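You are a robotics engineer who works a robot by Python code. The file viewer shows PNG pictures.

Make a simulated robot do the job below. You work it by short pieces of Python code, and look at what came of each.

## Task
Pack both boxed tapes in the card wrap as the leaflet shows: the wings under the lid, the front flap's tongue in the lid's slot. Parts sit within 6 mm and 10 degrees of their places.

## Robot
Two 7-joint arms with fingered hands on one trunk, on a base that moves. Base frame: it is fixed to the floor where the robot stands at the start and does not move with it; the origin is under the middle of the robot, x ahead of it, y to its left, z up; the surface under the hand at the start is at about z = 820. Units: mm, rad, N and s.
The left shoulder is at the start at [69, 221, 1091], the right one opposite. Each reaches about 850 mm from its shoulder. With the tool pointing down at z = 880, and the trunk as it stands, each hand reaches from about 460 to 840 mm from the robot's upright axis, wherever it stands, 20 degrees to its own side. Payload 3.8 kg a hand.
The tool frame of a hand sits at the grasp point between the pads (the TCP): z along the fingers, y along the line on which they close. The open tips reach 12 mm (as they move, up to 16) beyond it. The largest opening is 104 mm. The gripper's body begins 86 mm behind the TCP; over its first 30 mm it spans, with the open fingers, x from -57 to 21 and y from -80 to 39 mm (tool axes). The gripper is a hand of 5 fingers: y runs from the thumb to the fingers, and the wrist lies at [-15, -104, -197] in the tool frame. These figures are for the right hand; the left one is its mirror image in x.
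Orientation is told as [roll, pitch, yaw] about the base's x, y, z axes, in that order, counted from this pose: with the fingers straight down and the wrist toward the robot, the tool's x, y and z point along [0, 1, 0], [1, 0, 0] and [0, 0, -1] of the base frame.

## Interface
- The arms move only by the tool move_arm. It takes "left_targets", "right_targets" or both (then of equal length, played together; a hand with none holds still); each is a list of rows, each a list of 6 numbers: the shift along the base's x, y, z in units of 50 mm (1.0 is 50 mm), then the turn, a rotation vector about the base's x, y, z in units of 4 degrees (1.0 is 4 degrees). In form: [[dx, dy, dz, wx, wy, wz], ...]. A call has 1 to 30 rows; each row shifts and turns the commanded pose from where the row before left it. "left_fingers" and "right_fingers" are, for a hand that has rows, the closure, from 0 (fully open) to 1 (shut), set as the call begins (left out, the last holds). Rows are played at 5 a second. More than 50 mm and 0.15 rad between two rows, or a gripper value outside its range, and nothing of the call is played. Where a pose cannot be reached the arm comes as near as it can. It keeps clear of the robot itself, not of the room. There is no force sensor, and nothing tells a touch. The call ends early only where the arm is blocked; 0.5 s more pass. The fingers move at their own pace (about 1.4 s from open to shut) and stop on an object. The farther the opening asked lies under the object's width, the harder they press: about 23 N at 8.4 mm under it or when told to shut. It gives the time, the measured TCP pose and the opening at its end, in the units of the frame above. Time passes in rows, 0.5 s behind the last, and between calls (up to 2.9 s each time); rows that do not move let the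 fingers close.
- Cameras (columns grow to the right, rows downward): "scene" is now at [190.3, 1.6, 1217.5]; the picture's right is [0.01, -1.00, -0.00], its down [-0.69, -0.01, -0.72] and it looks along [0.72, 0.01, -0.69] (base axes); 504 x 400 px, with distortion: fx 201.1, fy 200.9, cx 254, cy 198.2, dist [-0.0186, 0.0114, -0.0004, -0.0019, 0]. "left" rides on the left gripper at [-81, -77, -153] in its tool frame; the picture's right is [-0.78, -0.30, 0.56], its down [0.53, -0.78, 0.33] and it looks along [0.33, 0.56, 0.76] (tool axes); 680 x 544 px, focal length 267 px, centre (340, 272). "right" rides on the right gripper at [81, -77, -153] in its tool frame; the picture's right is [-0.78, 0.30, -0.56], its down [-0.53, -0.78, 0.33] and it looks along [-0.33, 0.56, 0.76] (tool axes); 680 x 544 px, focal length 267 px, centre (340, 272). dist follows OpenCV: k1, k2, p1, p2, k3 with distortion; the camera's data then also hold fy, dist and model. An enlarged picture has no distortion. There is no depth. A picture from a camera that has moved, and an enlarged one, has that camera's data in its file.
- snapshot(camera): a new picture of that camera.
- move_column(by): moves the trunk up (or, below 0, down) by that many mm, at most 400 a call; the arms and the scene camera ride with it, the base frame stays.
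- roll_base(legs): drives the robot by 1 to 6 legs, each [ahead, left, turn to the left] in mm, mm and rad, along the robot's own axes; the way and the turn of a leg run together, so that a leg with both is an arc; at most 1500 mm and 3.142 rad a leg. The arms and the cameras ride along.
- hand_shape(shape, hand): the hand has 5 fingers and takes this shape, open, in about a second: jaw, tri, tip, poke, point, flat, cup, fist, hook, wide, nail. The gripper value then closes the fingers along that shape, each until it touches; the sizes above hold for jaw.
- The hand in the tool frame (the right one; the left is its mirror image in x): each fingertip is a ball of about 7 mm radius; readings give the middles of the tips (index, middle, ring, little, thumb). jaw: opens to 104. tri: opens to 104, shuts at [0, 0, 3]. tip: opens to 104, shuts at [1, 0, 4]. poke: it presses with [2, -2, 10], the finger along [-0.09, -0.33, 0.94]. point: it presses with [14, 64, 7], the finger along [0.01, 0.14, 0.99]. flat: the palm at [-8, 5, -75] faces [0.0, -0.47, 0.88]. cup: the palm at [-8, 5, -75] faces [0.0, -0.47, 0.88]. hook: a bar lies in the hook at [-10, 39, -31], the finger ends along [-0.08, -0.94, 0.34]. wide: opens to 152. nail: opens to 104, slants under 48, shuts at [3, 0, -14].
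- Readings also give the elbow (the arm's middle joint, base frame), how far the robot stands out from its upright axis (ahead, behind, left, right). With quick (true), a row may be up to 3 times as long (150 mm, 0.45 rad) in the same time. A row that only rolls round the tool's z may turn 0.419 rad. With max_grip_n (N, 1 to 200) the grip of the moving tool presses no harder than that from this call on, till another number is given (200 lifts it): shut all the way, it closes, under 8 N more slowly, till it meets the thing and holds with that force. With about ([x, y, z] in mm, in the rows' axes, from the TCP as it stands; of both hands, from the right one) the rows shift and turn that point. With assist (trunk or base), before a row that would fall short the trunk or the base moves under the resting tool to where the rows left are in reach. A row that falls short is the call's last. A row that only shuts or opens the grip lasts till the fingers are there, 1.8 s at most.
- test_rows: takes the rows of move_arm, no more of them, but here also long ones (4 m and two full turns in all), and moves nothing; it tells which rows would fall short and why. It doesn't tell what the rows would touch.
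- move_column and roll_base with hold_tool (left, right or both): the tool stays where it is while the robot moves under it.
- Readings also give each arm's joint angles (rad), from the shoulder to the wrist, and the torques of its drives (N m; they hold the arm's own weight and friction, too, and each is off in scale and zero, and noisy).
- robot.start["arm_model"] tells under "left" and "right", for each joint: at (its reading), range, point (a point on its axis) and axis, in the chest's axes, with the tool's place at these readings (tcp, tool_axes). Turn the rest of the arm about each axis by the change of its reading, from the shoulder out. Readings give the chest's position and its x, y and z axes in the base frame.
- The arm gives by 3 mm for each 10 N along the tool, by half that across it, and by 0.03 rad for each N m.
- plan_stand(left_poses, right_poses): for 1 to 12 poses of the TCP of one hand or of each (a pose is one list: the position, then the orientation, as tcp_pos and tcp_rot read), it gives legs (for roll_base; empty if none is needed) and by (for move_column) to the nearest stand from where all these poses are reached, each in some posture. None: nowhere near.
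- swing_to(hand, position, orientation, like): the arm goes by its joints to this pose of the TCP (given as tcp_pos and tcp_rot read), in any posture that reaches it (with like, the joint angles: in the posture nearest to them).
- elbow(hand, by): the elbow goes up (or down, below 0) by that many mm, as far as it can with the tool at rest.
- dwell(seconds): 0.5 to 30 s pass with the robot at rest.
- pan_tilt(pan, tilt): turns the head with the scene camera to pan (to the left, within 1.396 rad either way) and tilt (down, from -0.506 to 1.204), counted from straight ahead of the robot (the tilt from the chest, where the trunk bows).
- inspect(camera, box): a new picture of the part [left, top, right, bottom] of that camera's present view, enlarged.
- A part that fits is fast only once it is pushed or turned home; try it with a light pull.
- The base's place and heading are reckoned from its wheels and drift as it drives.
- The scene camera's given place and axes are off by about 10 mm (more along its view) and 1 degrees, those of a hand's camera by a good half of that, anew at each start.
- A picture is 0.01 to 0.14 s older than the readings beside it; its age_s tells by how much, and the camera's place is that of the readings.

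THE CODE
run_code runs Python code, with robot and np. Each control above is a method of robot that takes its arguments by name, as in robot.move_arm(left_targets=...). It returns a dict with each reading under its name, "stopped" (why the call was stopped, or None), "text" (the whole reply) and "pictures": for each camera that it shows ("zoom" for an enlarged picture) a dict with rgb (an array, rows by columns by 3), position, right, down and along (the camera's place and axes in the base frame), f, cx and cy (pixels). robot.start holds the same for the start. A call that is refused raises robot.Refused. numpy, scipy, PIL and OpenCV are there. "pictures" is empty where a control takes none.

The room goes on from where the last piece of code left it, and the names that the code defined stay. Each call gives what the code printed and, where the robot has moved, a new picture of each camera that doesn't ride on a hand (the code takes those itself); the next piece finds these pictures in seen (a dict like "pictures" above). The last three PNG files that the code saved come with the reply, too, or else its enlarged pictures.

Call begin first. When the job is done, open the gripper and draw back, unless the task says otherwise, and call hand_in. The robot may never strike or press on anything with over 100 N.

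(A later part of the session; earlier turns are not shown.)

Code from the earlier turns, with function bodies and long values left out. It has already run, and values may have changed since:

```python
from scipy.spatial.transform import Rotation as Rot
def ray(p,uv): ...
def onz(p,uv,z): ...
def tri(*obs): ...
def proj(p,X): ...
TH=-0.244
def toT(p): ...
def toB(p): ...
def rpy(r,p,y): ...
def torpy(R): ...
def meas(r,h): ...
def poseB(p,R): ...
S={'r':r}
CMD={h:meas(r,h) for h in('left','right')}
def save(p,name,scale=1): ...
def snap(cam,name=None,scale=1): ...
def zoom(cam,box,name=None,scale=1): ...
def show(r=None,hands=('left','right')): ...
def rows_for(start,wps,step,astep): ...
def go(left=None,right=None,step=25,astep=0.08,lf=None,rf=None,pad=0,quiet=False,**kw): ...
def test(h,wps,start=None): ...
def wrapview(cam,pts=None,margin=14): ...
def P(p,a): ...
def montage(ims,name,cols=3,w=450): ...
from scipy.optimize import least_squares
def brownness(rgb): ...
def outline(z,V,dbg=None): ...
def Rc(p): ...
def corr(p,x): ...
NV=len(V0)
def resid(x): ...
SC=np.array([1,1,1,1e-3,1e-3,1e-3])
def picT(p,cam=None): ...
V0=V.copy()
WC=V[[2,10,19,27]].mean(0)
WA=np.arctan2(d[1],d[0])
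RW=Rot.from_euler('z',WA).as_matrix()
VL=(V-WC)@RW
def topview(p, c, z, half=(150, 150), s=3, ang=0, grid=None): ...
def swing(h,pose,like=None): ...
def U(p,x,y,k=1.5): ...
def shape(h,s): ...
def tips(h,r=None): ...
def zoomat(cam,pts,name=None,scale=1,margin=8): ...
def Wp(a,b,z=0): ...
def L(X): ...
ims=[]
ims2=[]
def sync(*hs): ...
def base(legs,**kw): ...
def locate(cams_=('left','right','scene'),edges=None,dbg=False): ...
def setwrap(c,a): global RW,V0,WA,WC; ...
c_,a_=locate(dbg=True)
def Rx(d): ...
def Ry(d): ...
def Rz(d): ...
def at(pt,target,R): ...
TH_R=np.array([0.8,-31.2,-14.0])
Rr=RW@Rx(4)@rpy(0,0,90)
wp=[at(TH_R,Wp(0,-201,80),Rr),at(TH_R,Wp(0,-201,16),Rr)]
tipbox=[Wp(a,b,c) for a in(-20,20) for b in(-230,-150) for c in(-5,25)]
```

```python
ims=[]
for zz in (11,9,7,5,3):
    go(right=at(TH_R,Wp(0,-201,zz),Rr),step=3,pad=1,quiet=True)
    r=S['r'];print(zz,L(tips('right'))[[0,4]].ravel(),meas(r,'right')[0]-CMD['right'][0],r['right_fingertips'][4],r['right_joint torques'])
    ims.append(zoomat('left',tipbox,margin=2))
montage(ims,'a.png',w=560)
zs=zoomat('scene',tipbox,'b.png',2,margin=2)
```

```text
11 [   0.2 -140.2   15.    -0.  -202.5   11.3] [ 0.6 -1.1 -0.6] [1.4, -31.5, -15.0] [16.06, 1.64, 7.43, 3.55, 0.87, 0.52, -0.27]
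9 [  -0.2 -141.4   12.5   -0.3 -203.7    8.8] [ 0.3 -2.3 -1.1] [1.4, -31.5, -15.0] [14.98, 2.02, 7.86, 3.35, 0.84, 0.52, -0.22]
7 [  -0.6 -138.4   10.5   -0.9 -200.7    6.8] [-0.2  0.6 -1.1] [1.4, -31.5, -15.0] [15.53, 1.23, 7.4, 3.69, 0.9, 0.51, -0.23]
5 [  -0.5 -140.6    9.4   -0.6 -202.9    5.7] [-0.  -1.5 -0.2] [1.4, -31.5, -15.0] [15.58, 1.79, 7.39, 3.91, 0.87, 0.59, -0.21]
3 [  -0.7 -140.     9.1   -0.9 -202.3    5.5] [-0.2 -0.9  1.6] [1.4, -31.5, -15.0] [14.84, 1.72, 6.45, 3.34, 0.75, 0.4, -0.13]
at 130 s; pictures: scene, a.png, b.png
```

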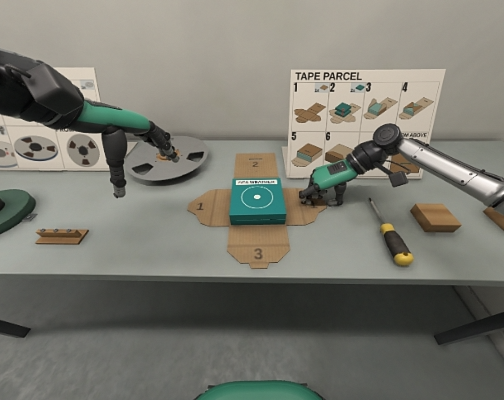

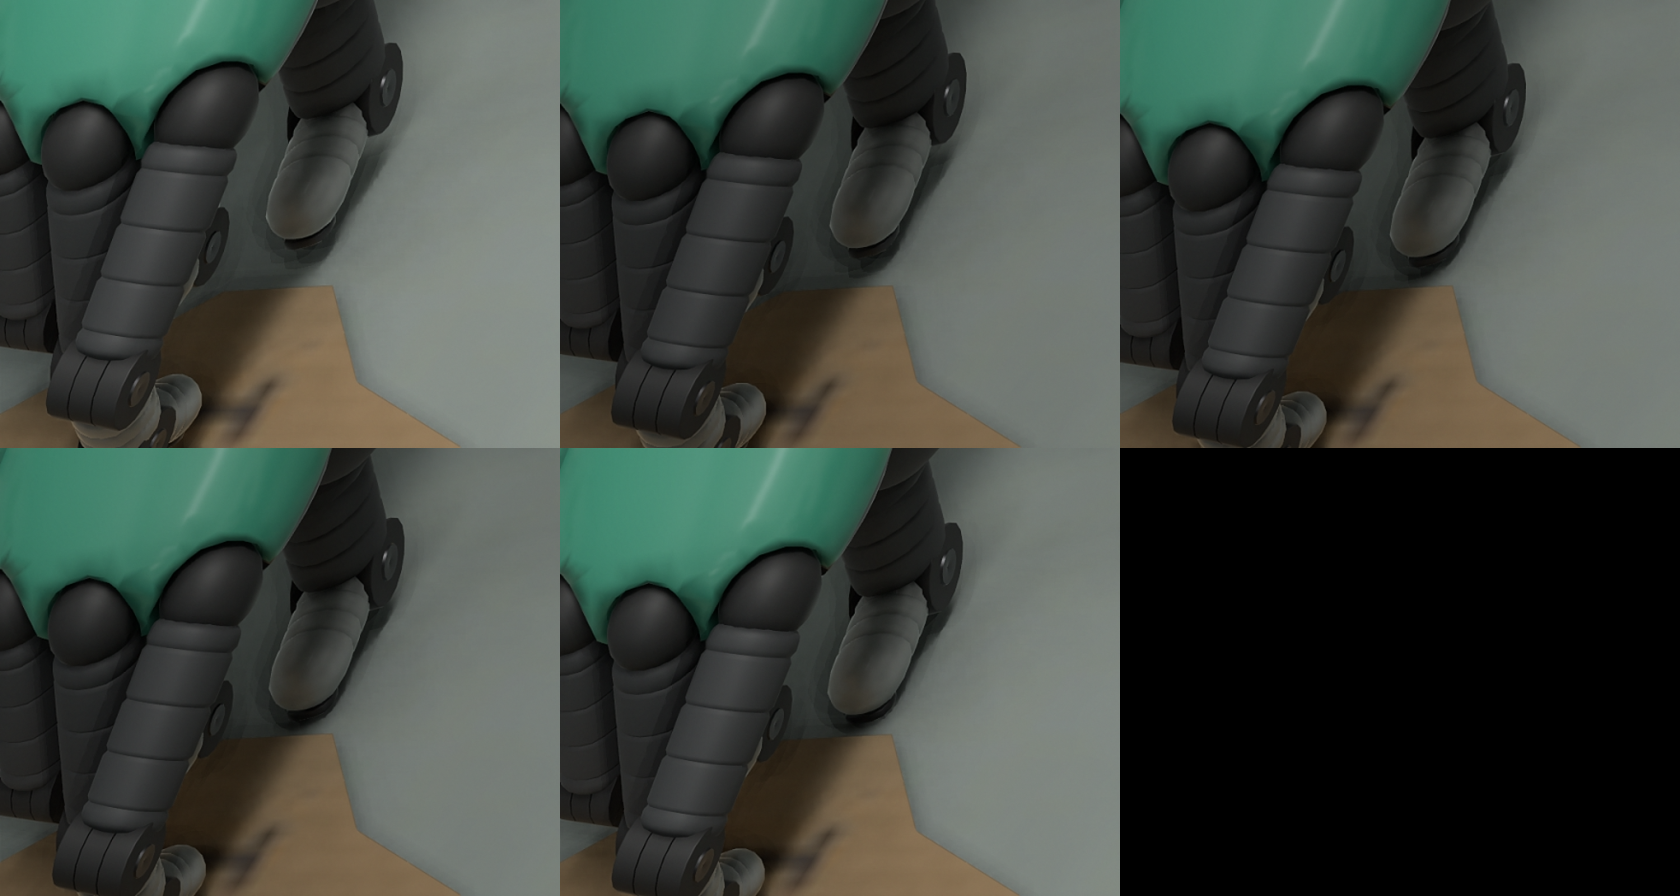

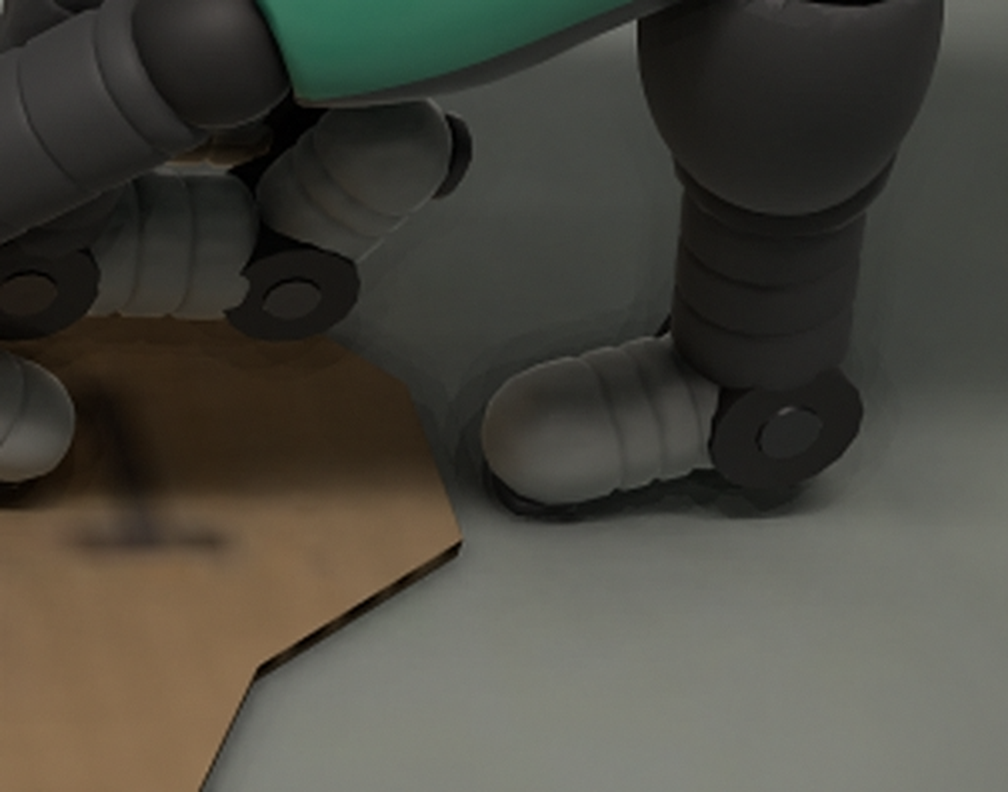

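```python
ims=[];ims2=[]
for vv in (-197,-194,-192,-190):
    go(right=at(TH_R,Wp(0,vv,4.3),Rr),step=2,pad=1,quiet=True)
    r=S['r'];print(vv,L(tips('right'))[[0,4]].ravel(),meas(r,'right')[0]-CMD['right'][0],r['right_fingertips'][4])
    ims.append(zoomat('left',tipbox,margin=2));ims2.append(zoomat('scene',tipbox,margin=2))
montage(ims,'a.png',cols=2,w=680);montage(ims2,'b.png',cols=2,w=680)
```

```text
-197 [  -1.7 -135.     9.7   -1.9 -197.3    6. ] [-1.2  0.1  0.8] [1.4, -31.5, -15.0]
-194 [  -1.  -133.8    9.3   -1.1 -196.1    5.6] [-0.5 -1.7  0.4] [1.4, -31.5, -15.0]
-192 [  -0.6 -131.     9.2   -0.4 -192.8    5. ] [-0.1 -0.9  0.3] [1.0, -31.0, -14.4]
-190 [  -0.5 -129.5    9.3   -0.3 -192.1    4.5] [ 0.  -1.4  0.4] [1.1, -31.9, -13.9]
at 133 s; pictures: scene, a.png, b.png
```

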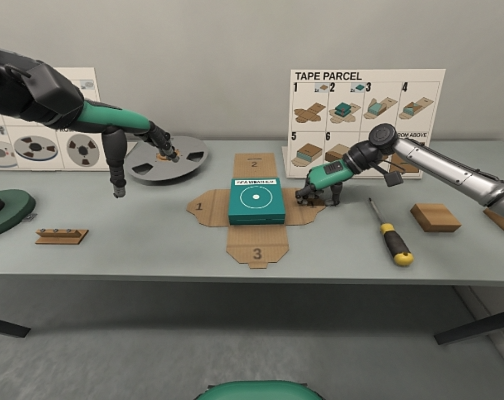

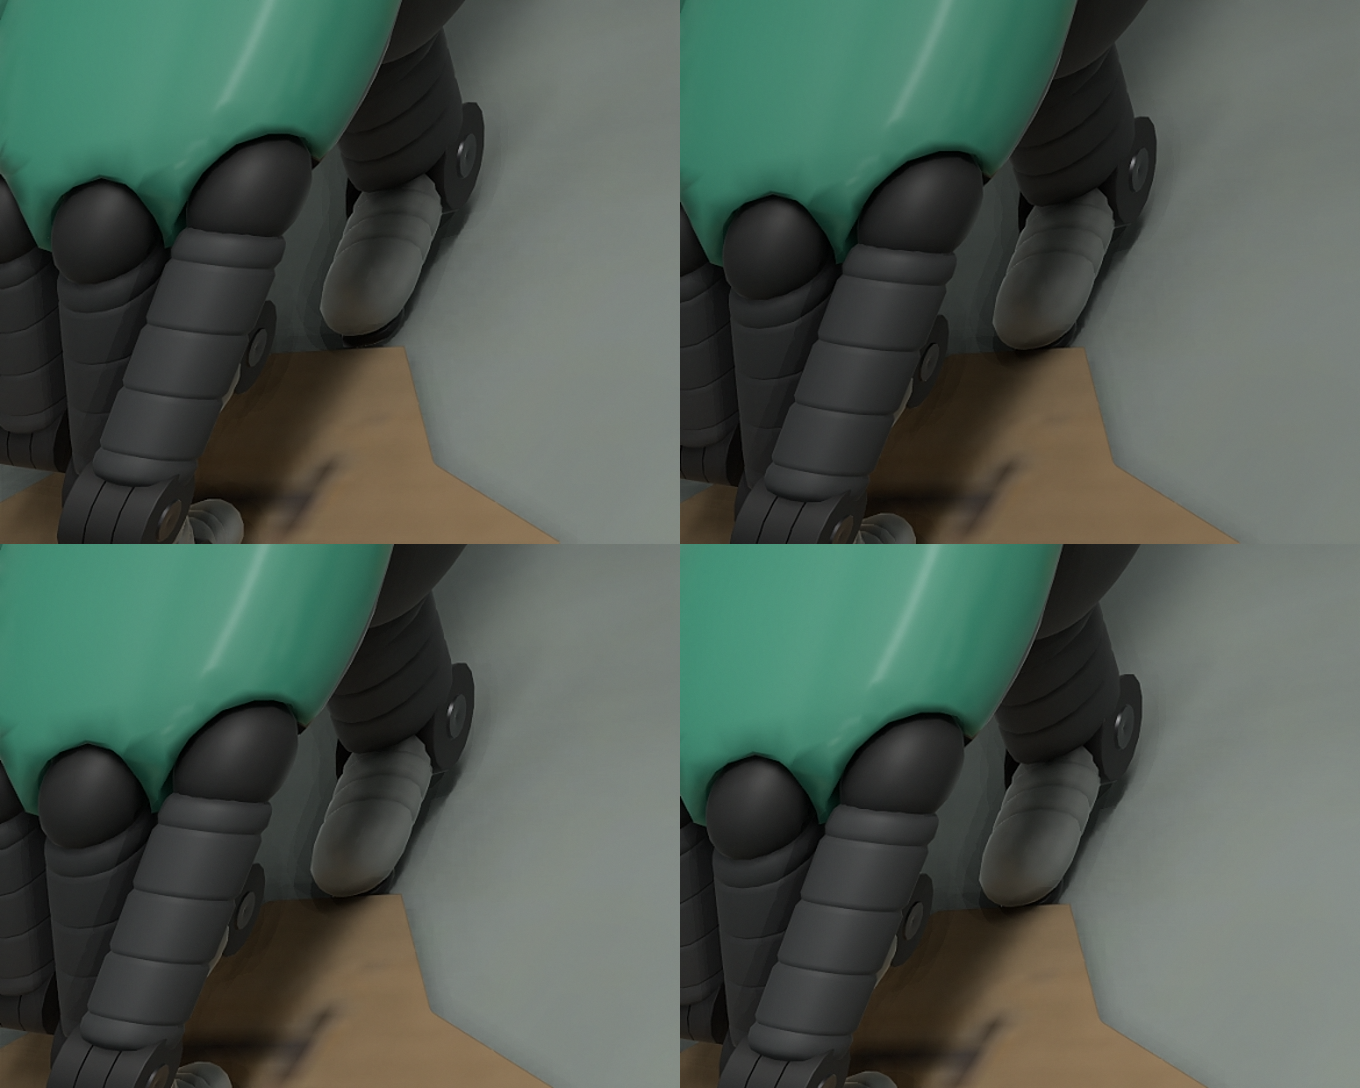

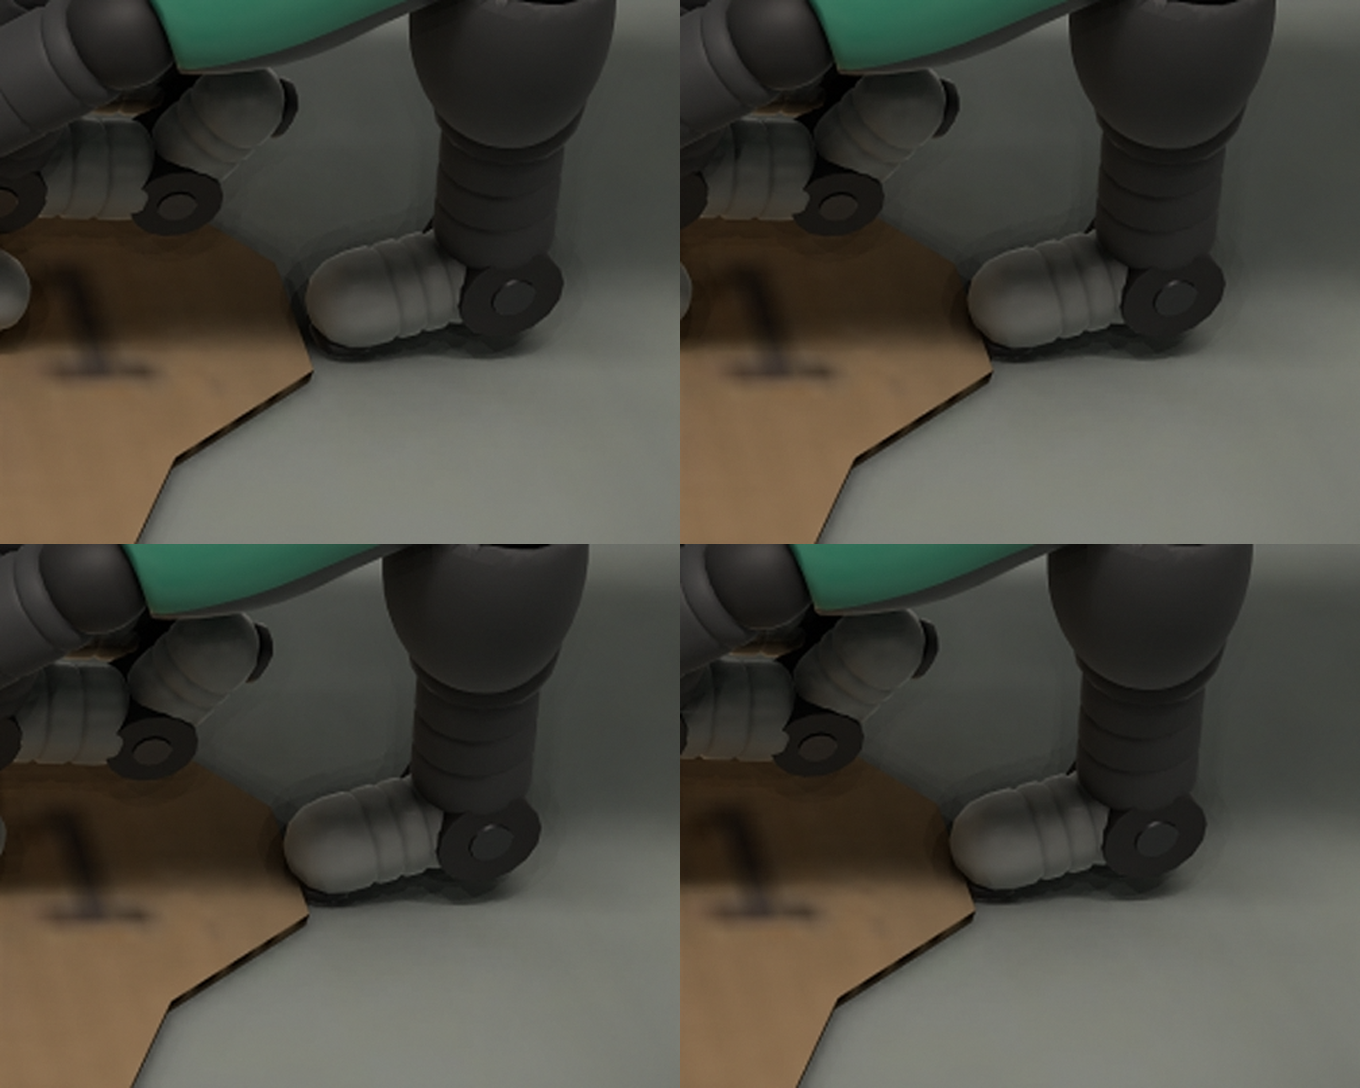

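```python
ims=[];ims2=[]
tipbox=[Wp(a,b,c) for a in(-20,20) for b in(-210,-110) for c in(-5,35)]
for vv,zz in ((-189.5,8),(-188.5,13),(-187,20)):
    go(right=at(TH_R,Wp(0,vv,zz),Rr),step=2,pad=1,quiet=True)
    r=S['r'];print(vv,L(tips('right'))[[0,4]].ravel(),meas(r,'right')[0]-CMD['right'][0],r['right_fingertips'][4])
    ims.append(zoomat('left',tipbox,margin=2));ims2.append(zoomat('scene',tipbox,margin=2))
montage(ims,'a.png',cols=2,w=680);montage(ims2,'b.png',cols=2,w=680)
```

```text
-189.5 [  -0.9 -128.4   13.8   -1.  -190.3    9.5] [-0.4 -0.9  1.2] [1.3, -31.1, -14.3]
-188.5 [  -0.7 -126.9   18.1   -0.2 -188.9   14.5] [-0.2 -0.3  0.5] [0.8, -31.2, -15.1]
-187 [  -1.1 -124.5   24.8   -1.9 -186.8   20.2] [-0.7  0.6  0.2] [2.0, -31.6, -14.1]
at 136 s; pictures: scene, a.png, b.png
```

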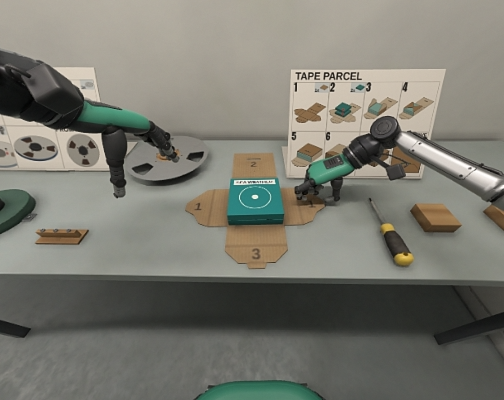

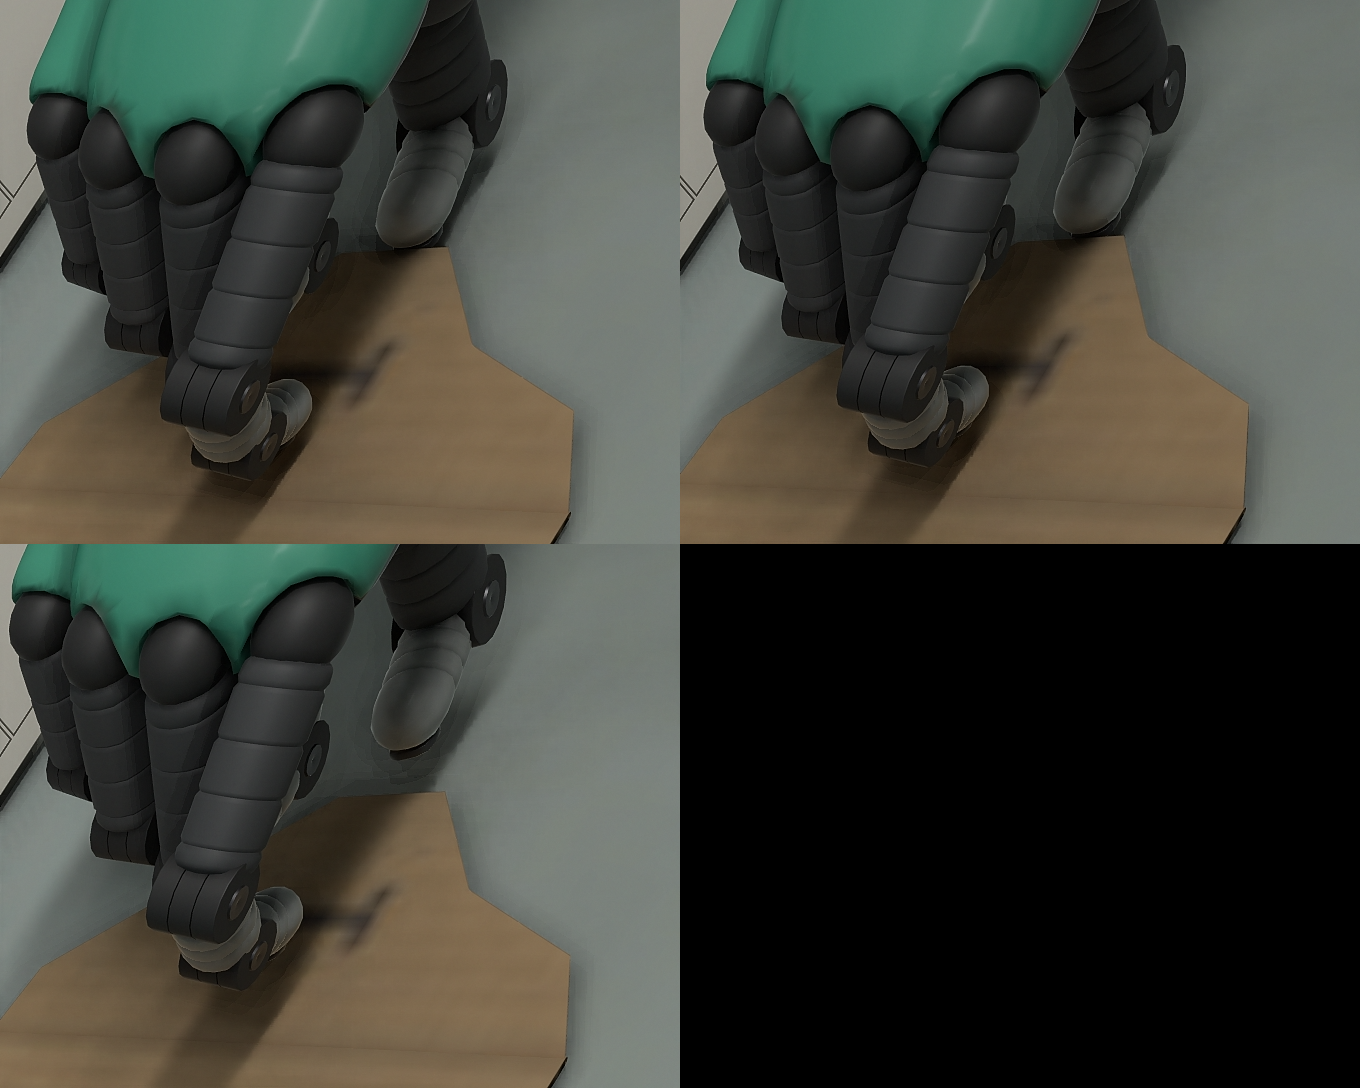

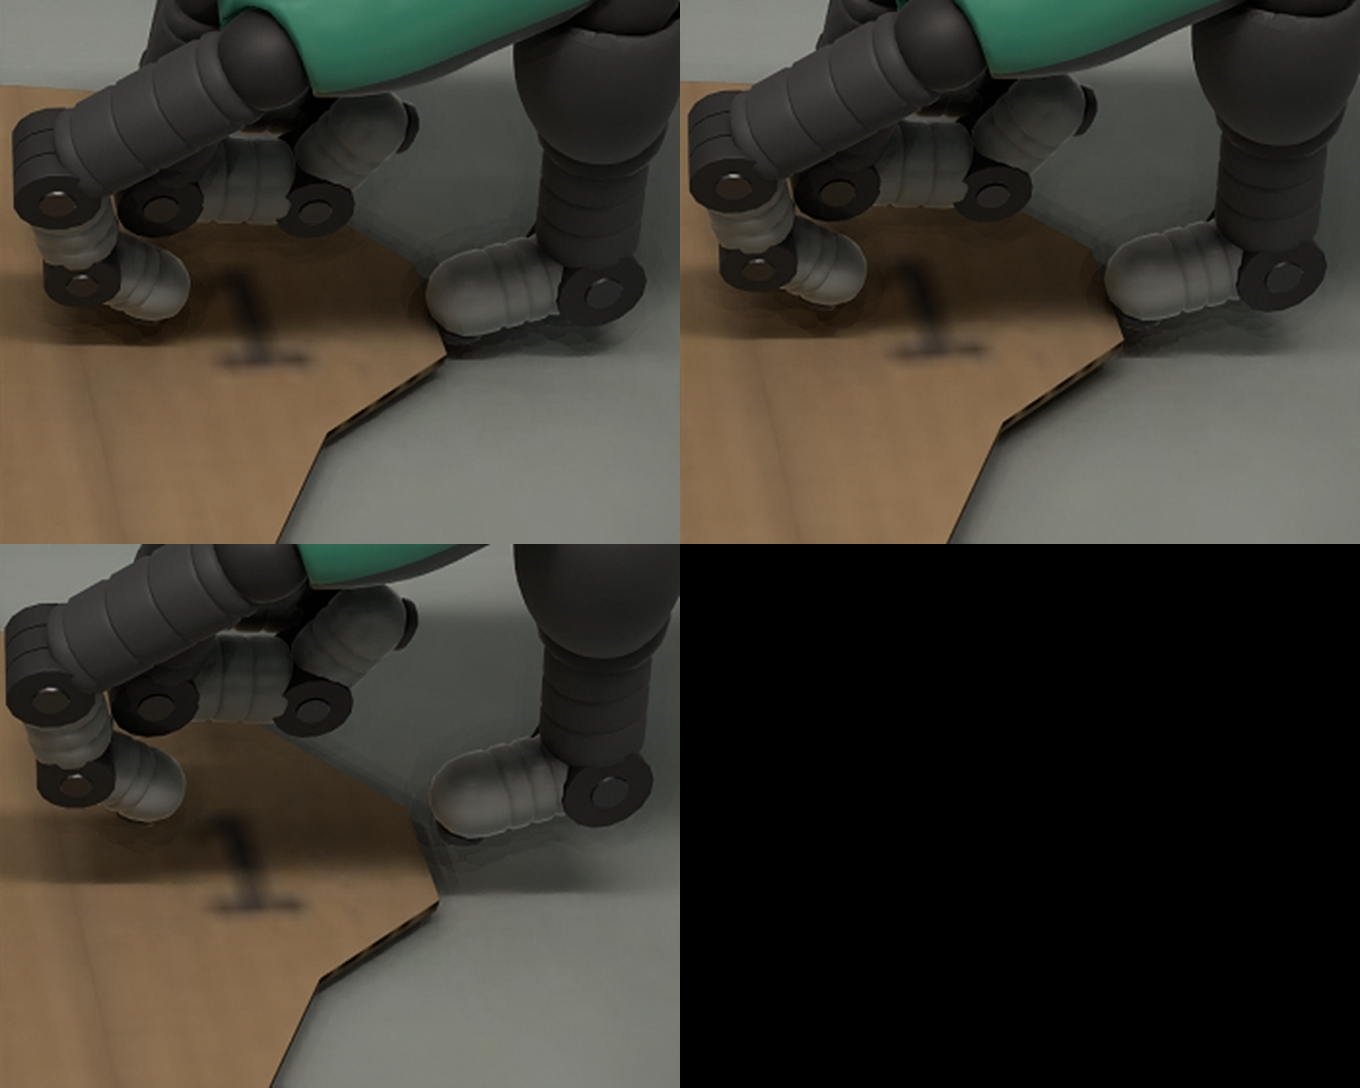

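```python
go(right=at(TH_R,Wp(0,-205,40),Rr),step=10)
shape('left','poke')
c_,a_=locate(('left','scene'),dbg=True); setwrap(c_,a_)
Rl=RW@rpy(0,0,-75)
PK_L=np.array(S['r']['left_fingertips'][0])
wp=[at(PK_L,Wp(0,140,80),Rl),at(PK_L,Wp(0,140,14),Rl)]
print(test('left',wp))
go(left=wp[0],step=25,astep=0.12); sync('left'); go(left=wp[1],step=10,pad=1)
print(L(tips('left')))
```

```text
right p [604.8  27.7 851.9] rpy [-0.1 -4.1 90.4] w 47.7 nail err [ 0.4 -0.1  0.3] rot err [ 0.1 -0.1 -0.1] q [1.356, 0.829, -1.105, 1.388, 1.915, -1.337, -1.143]
left poke 0.0 [[-1.1, 7.5, 5.2], [8.8, -4.3, -42.3], [25.2, -7.3, -52.3], [39.3, -8.8, -56.1], [-10.3, 0.5, -39.3]]
wrap [602.4 207.8 823.6] 0.74 rms 0.48 96 [ 0.2 -0.3  0.1 -4.7 -4.   2.6 -0.4 -0.  -0.1 -0.2 -1.6  1.8]
every row is in reach
left fingertips at the last pose, as now bent (base frame): [[762.0, 568.0, 838.0], [772.0, 579.0, 885.0], [788.0, 583.0, 895.0], [801.0, 585.0, 899.0], [753.0, 574.0, 882.0]]
left p [598.9 354.2 908.7] rpy [  0.2  -0.3 -74.3] w 0.0 poke err [-0.7 -1.1 -0.1] rot err [-0.3 -0.3  0. ] q [1.271, 0.789, -0.843, 1.59, 1.613, -1.395, -0.66]
left p [600.1 355.5 842.5] rpy [ -0.1   0.3 -74.3] w 0.0 poke err [ 0.5  0.2 -0.3] rot err [0.2 0.2 0. ] q [1.161, 0.785, -0.871, 1.566, 1.564, -1.302, -0.731]
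[[ -2.  146.3  15.5]
 [  7.8 153.9  65.8]
 [ 21.8 160.6  74.3]
 [ 33.4 164.5  81.2]
 [ -7.2 148.1  60. ]]
at 142 s; pictures: scene, a.png
```

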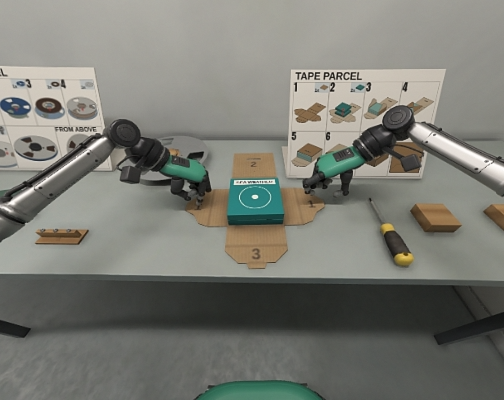

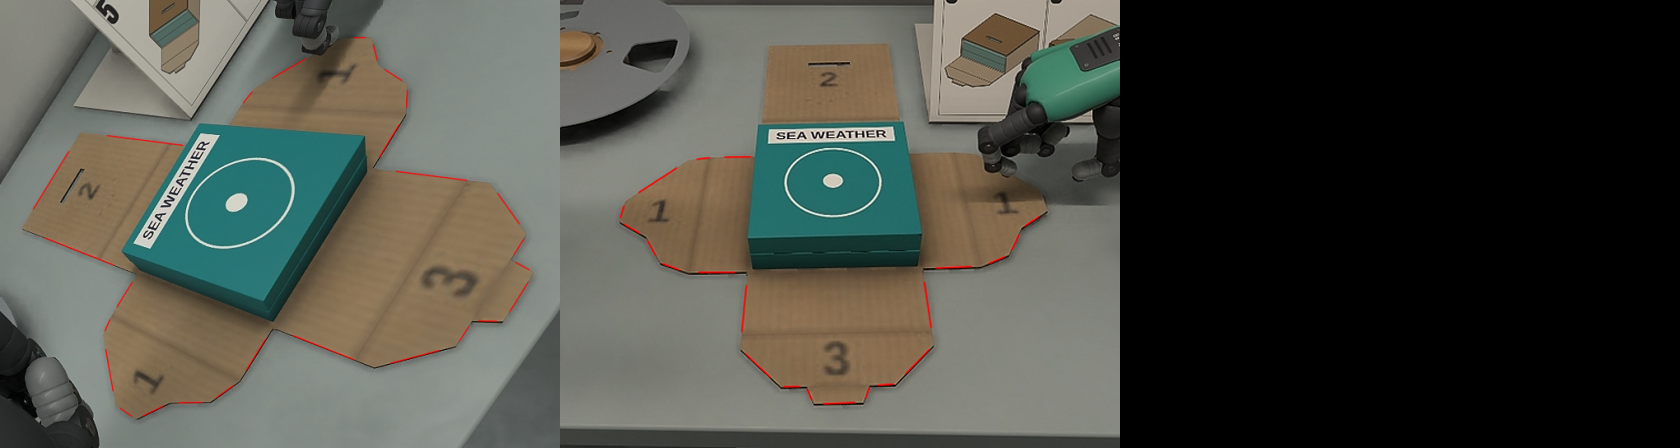

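```python
PK_L=np.array(S['r']['left_fingertips'][0]); print(PK_L)
go(left=at(PK_L,Wp(0,140,3.5),Rl),step=3,pad=1); print(L(tips('left'))[0],S['r']['left_fingertips'][0])
Rr=RW@Rx(4)@rpy(0,0,90)
go(right=[at(TH_R,Wp(0,-201,12),Rr),at(TH_R,Wp(0,-200,4.5),Rr)],step=6)
go(right=at(TH_R,Wp(0,-191.5,4.5),Rr),step=2,pad=1); print(L(tips('right'))[[0,4]].ravel())
def arc(phi,rad=74.3,side=-1): 
    a=np.radians(phi); return Wp(0,side*(118+rad*np.cos(a)),-1.3+rad*np.sin(a))
tipbox=[Wp(a,b,c) for a in(-40,40) for b in(-210,-70) for c in(-5,60)]
ims=[zoomat('scene',tipbox,margin=2)]
for ph in ((6,8,10),(12,15,18),(21,24,27,30)):
    go(right=[at(TH_R,arc(x),Rr) for x in ph],step=5,quiet=True); print(L(tips('right'))[[0,4]].ravel(),L(arc(ph[-1])))
    ims.append(zoomat('scene',tipbox,margin=2))
montage(ims,'a.png',cols=2,w=680)
```

```text
[-1.9  1.   3.4]
left p [602.4 349.2 833.7] rpy [ -0.2   0.2 -74.1] w 0.0 poke err [ 0.3 -0.1  3.2] rot err [0.2 0.2 0.2] q [1.152, 0.764, -0.88, 1.546, 1.548, -1.285, -0.737]
[ -1.6 141.3   7. ] [-3.3, -0.8, 3.1]
right p [604.8  40.1 817.3] rpy [-0.1 -4.1 90.5] w 47.7 nail err [-0.5  0.2  0.9] rot err [ 0.1 -0.1 -0.3] q [1.332, 0.805, -1.159, 1.367, 1.909, -1.267, -1.175]
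right p [604.6  45.5 817.1] rpy [-0.2 -3.9 90.5] w 48.2 nail err [-0.6 -2.9  0.7] rot err [-0.1 -0.2 -0.3] q [1.332, 0.792, -1.161, 1.368, 1.901, -1.26, -1.161]
[  -1.  -132.4    9.7   -2.4 -195.3    5.4]
[  -3.1 -132.4   16.6   -2.4 -193.4   13.5] [  -0.  -191.2   11.6]
[  -0.4 -129.5   25.8   -0.9 -190.9   21.6] [  -0.  -188.7   21.7]
[  -1.9 -122.6   40.3   -1.6 -183.8   35.4] [  -0.  -182.3   35.9]
at 151 s; pictures: scene, a.png
```

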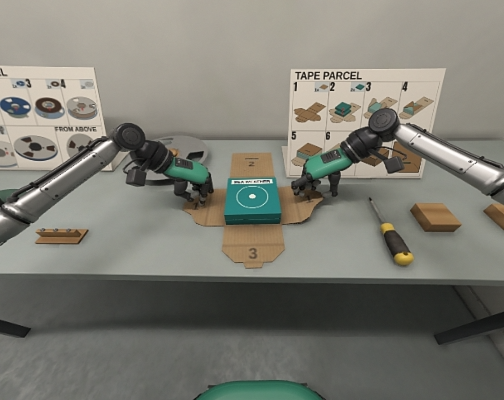

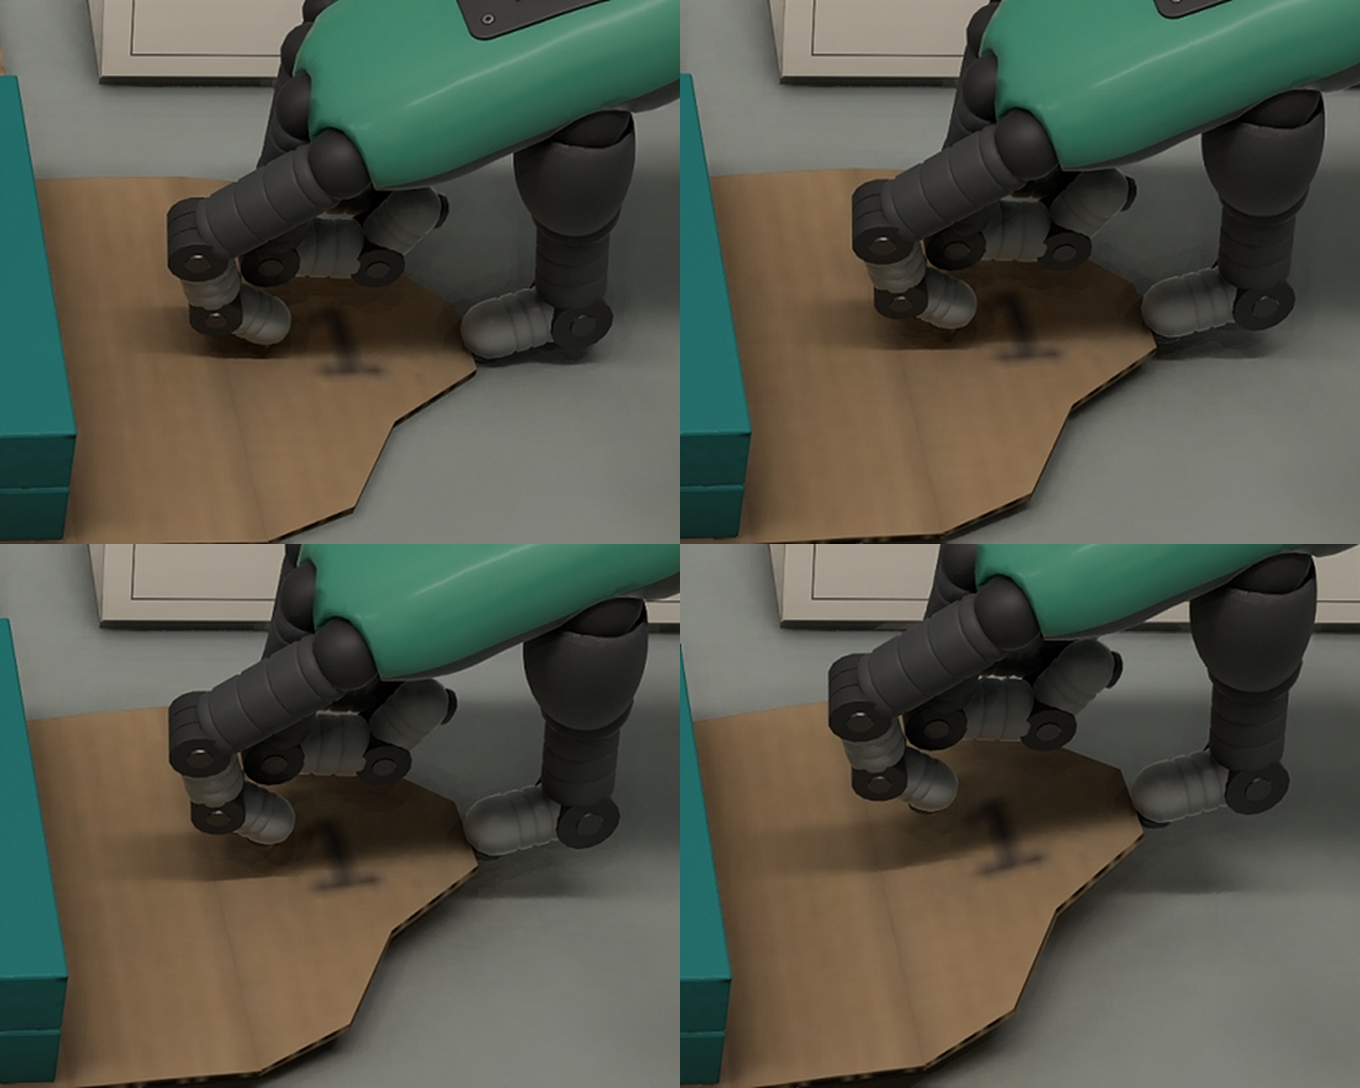

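```python
c_,a_=locate(('left','scene','right'),edges=[0,1,27]+list(range(10,27)),dbg=True)
zs=zoomat('scene',[Wp(a,b,c) for a in(-80,80) for b in(-200,0) for c in(-5,60)],'b.png',2,margin=2)
zr=snap('right','c.png',1.5)
```

```text
wrap [602.8 214.2 822.4] 0.7 rms 0.36 42 [-0.9  2.5 -0.5 -1.2  0.7 -0.1 -0.5  0.4 -0.  -0.3 -1.9  0.7 -1.1 17.7 -2.1 86.9  1.2 -0.1]
at 151 s; pictures: a.png, b.png, c.png
```

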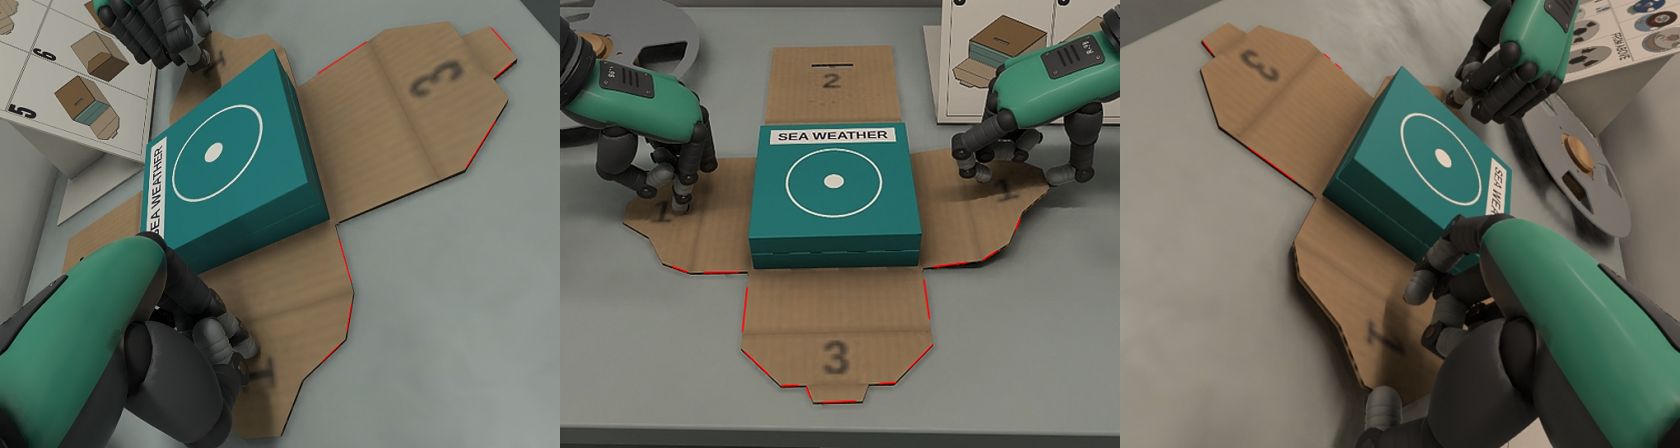

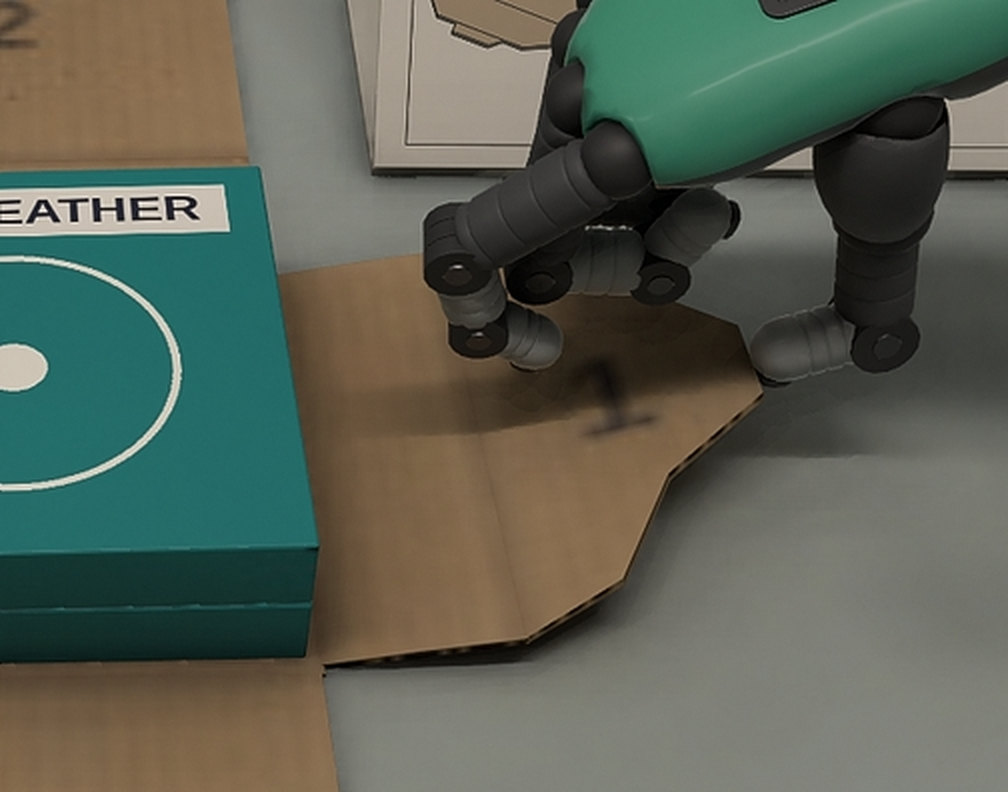

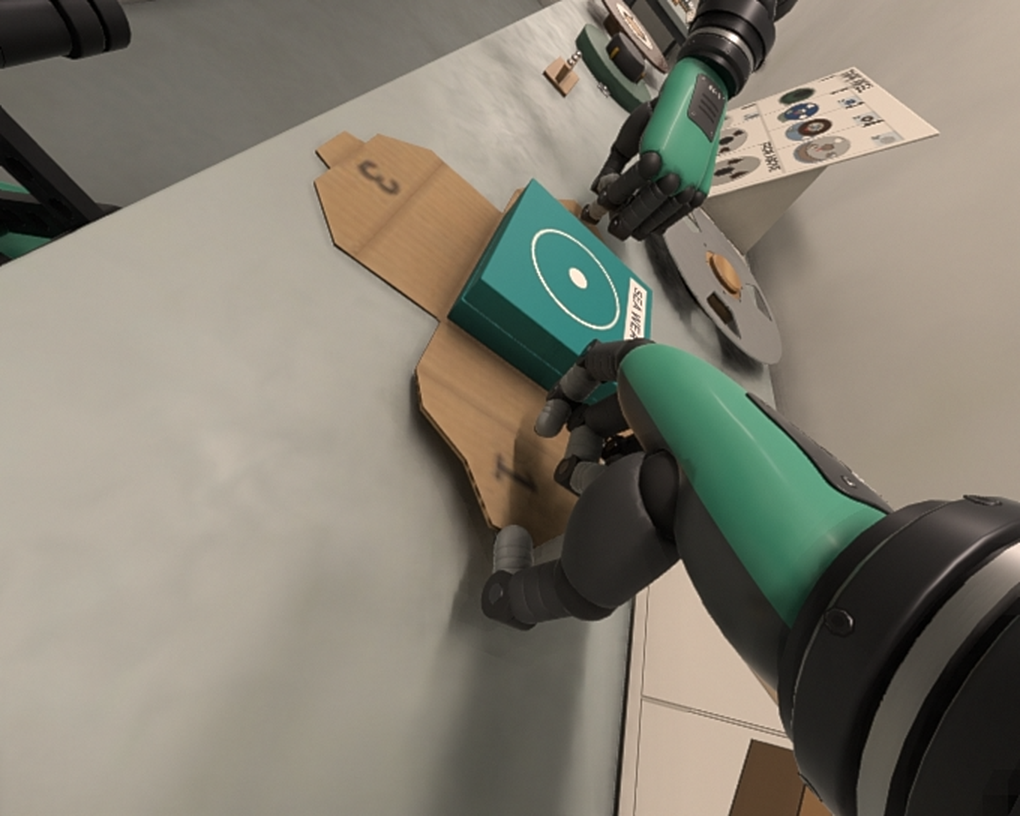

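```python
setwrap([602.6,213.8,823.4],np.radians(0.7))
POK_R=TH_R+np.array([0,6.0,6.3])
pk=L(CMD['right'][0]+CMD['right'][1]@POK_R); print(pk,np.hypot(pk[1]+70.7,pk[2]+1.3),np.degrees(np.arctan2(pk[2]+1.3,-pk[1]-70.7)))
def pol(phi,rad,side=-1,u=0): 
    a=np.radians(phi); return Wp(u,side*(70.7+rad*np.cos(a)),-1.3+rad*np.sin(a))
def liftpose(phi,side=-1):
    rad=np.interp(phi,[0,16,30,45,60,75,90],[115.7,115.6,115.2,114.3,112.8,110.3,106])
    rot=np.interp(phi,[16,60],[4,20])
    if side<0: return at(POK_R,pol(phi,rad,-1),RW@Rx(rot)@rpy(0,0,90))
    return at(POK_L,pol(phi,rad,1),RW@Rx(-rot)@rpy(0,0,-90))
print(test('right',[liftpose(x) for x in (30,45,60,75,90)]))
tipbox=[Wp(a,b,c) for a in(-60,60) for b in(-200,-20) for c in(-5,130)]
ims=[]
for ph in ((19,22,26,30),(34,38,42,45),(49,53,57,60)):
    go(right=[liftpose(x) for x in ph],step=5,quiet=True); print(L(tips('right'))[[0,4]].ravel(),meas(S['r'],'right')[0]-CMD['right'][0])
    ims.append(zoomat('scene',tipbox,margin=2))
montage(ims,'a.png',cols=2,w=680); zr=snap('right','c.png',1.5)
```

```text
[  -0.2 -181.9   30.2] 115.59660446965194 15.828391936463008
every row is in reach
right fingertips at the last pose, as now bent (base frame): [[727.0, 418.0, 953.0], [726.0, 373.0, 973.0], [741.0, 363.0, 980.0], [751.0, 358.0, 985.0], [713.0, 361.0, 932.0]]
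[   0.  -118.3   71.7    0.2 -179.3   62.9] [ 0.4 -2.4  0.3]
[  -1.7  -98.5  100.9   -2.2 -159.4   85.1] [-1.2  0.4  1. ]
[  -1.3  -76.3  120.9   -1.7 -135.3   99.2] [-0.8  0.4 -0.9]
at 157 s; pictures: scene, a.png, c.png
```

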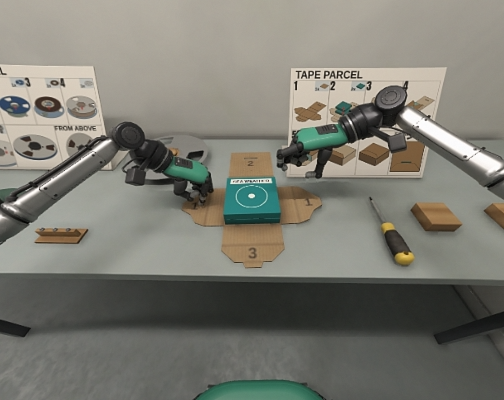

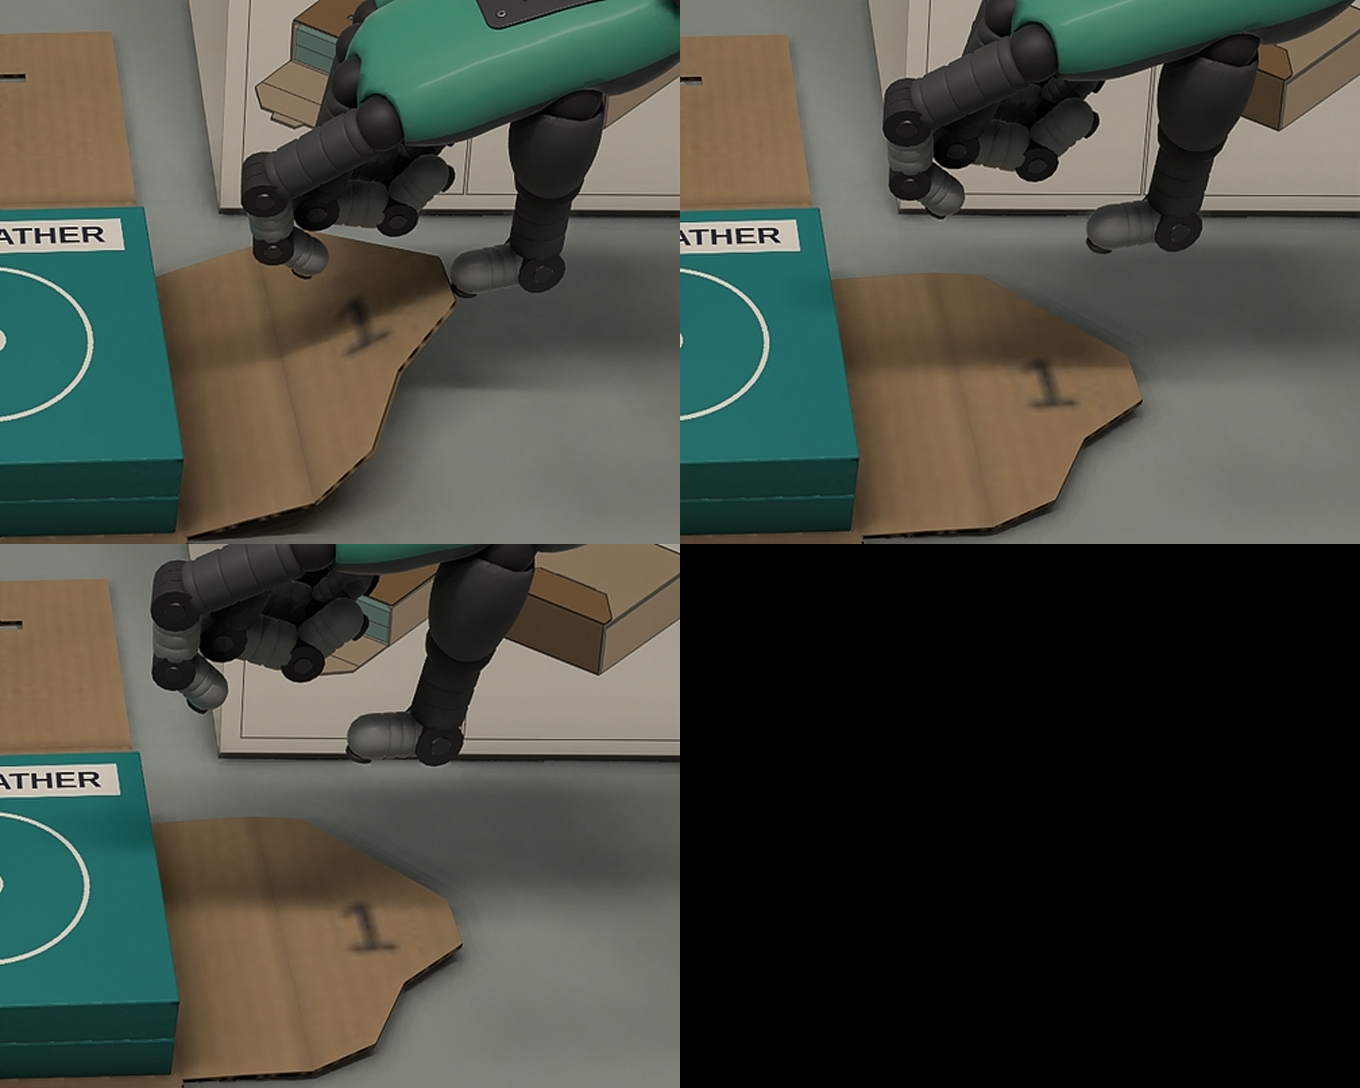

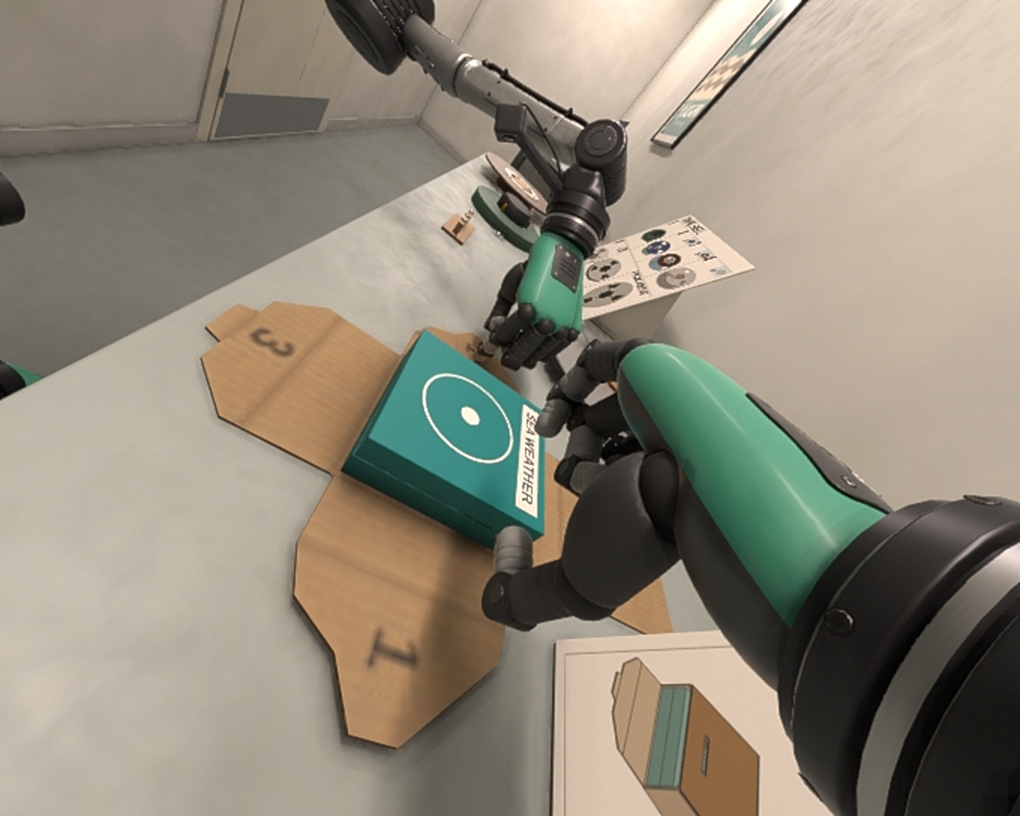

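```python
wb=[Wp(a,b,c) for a in(-72,72) for b in(-192,-65) for c in(-5,10)]
zs=zoomat('scene',wb,'a.png',2,margin=2); zr=zoomat('right',wb,'b.png',1.5,margin=2)
```

```text
at 157 s; pictures: a.png, b.png
```

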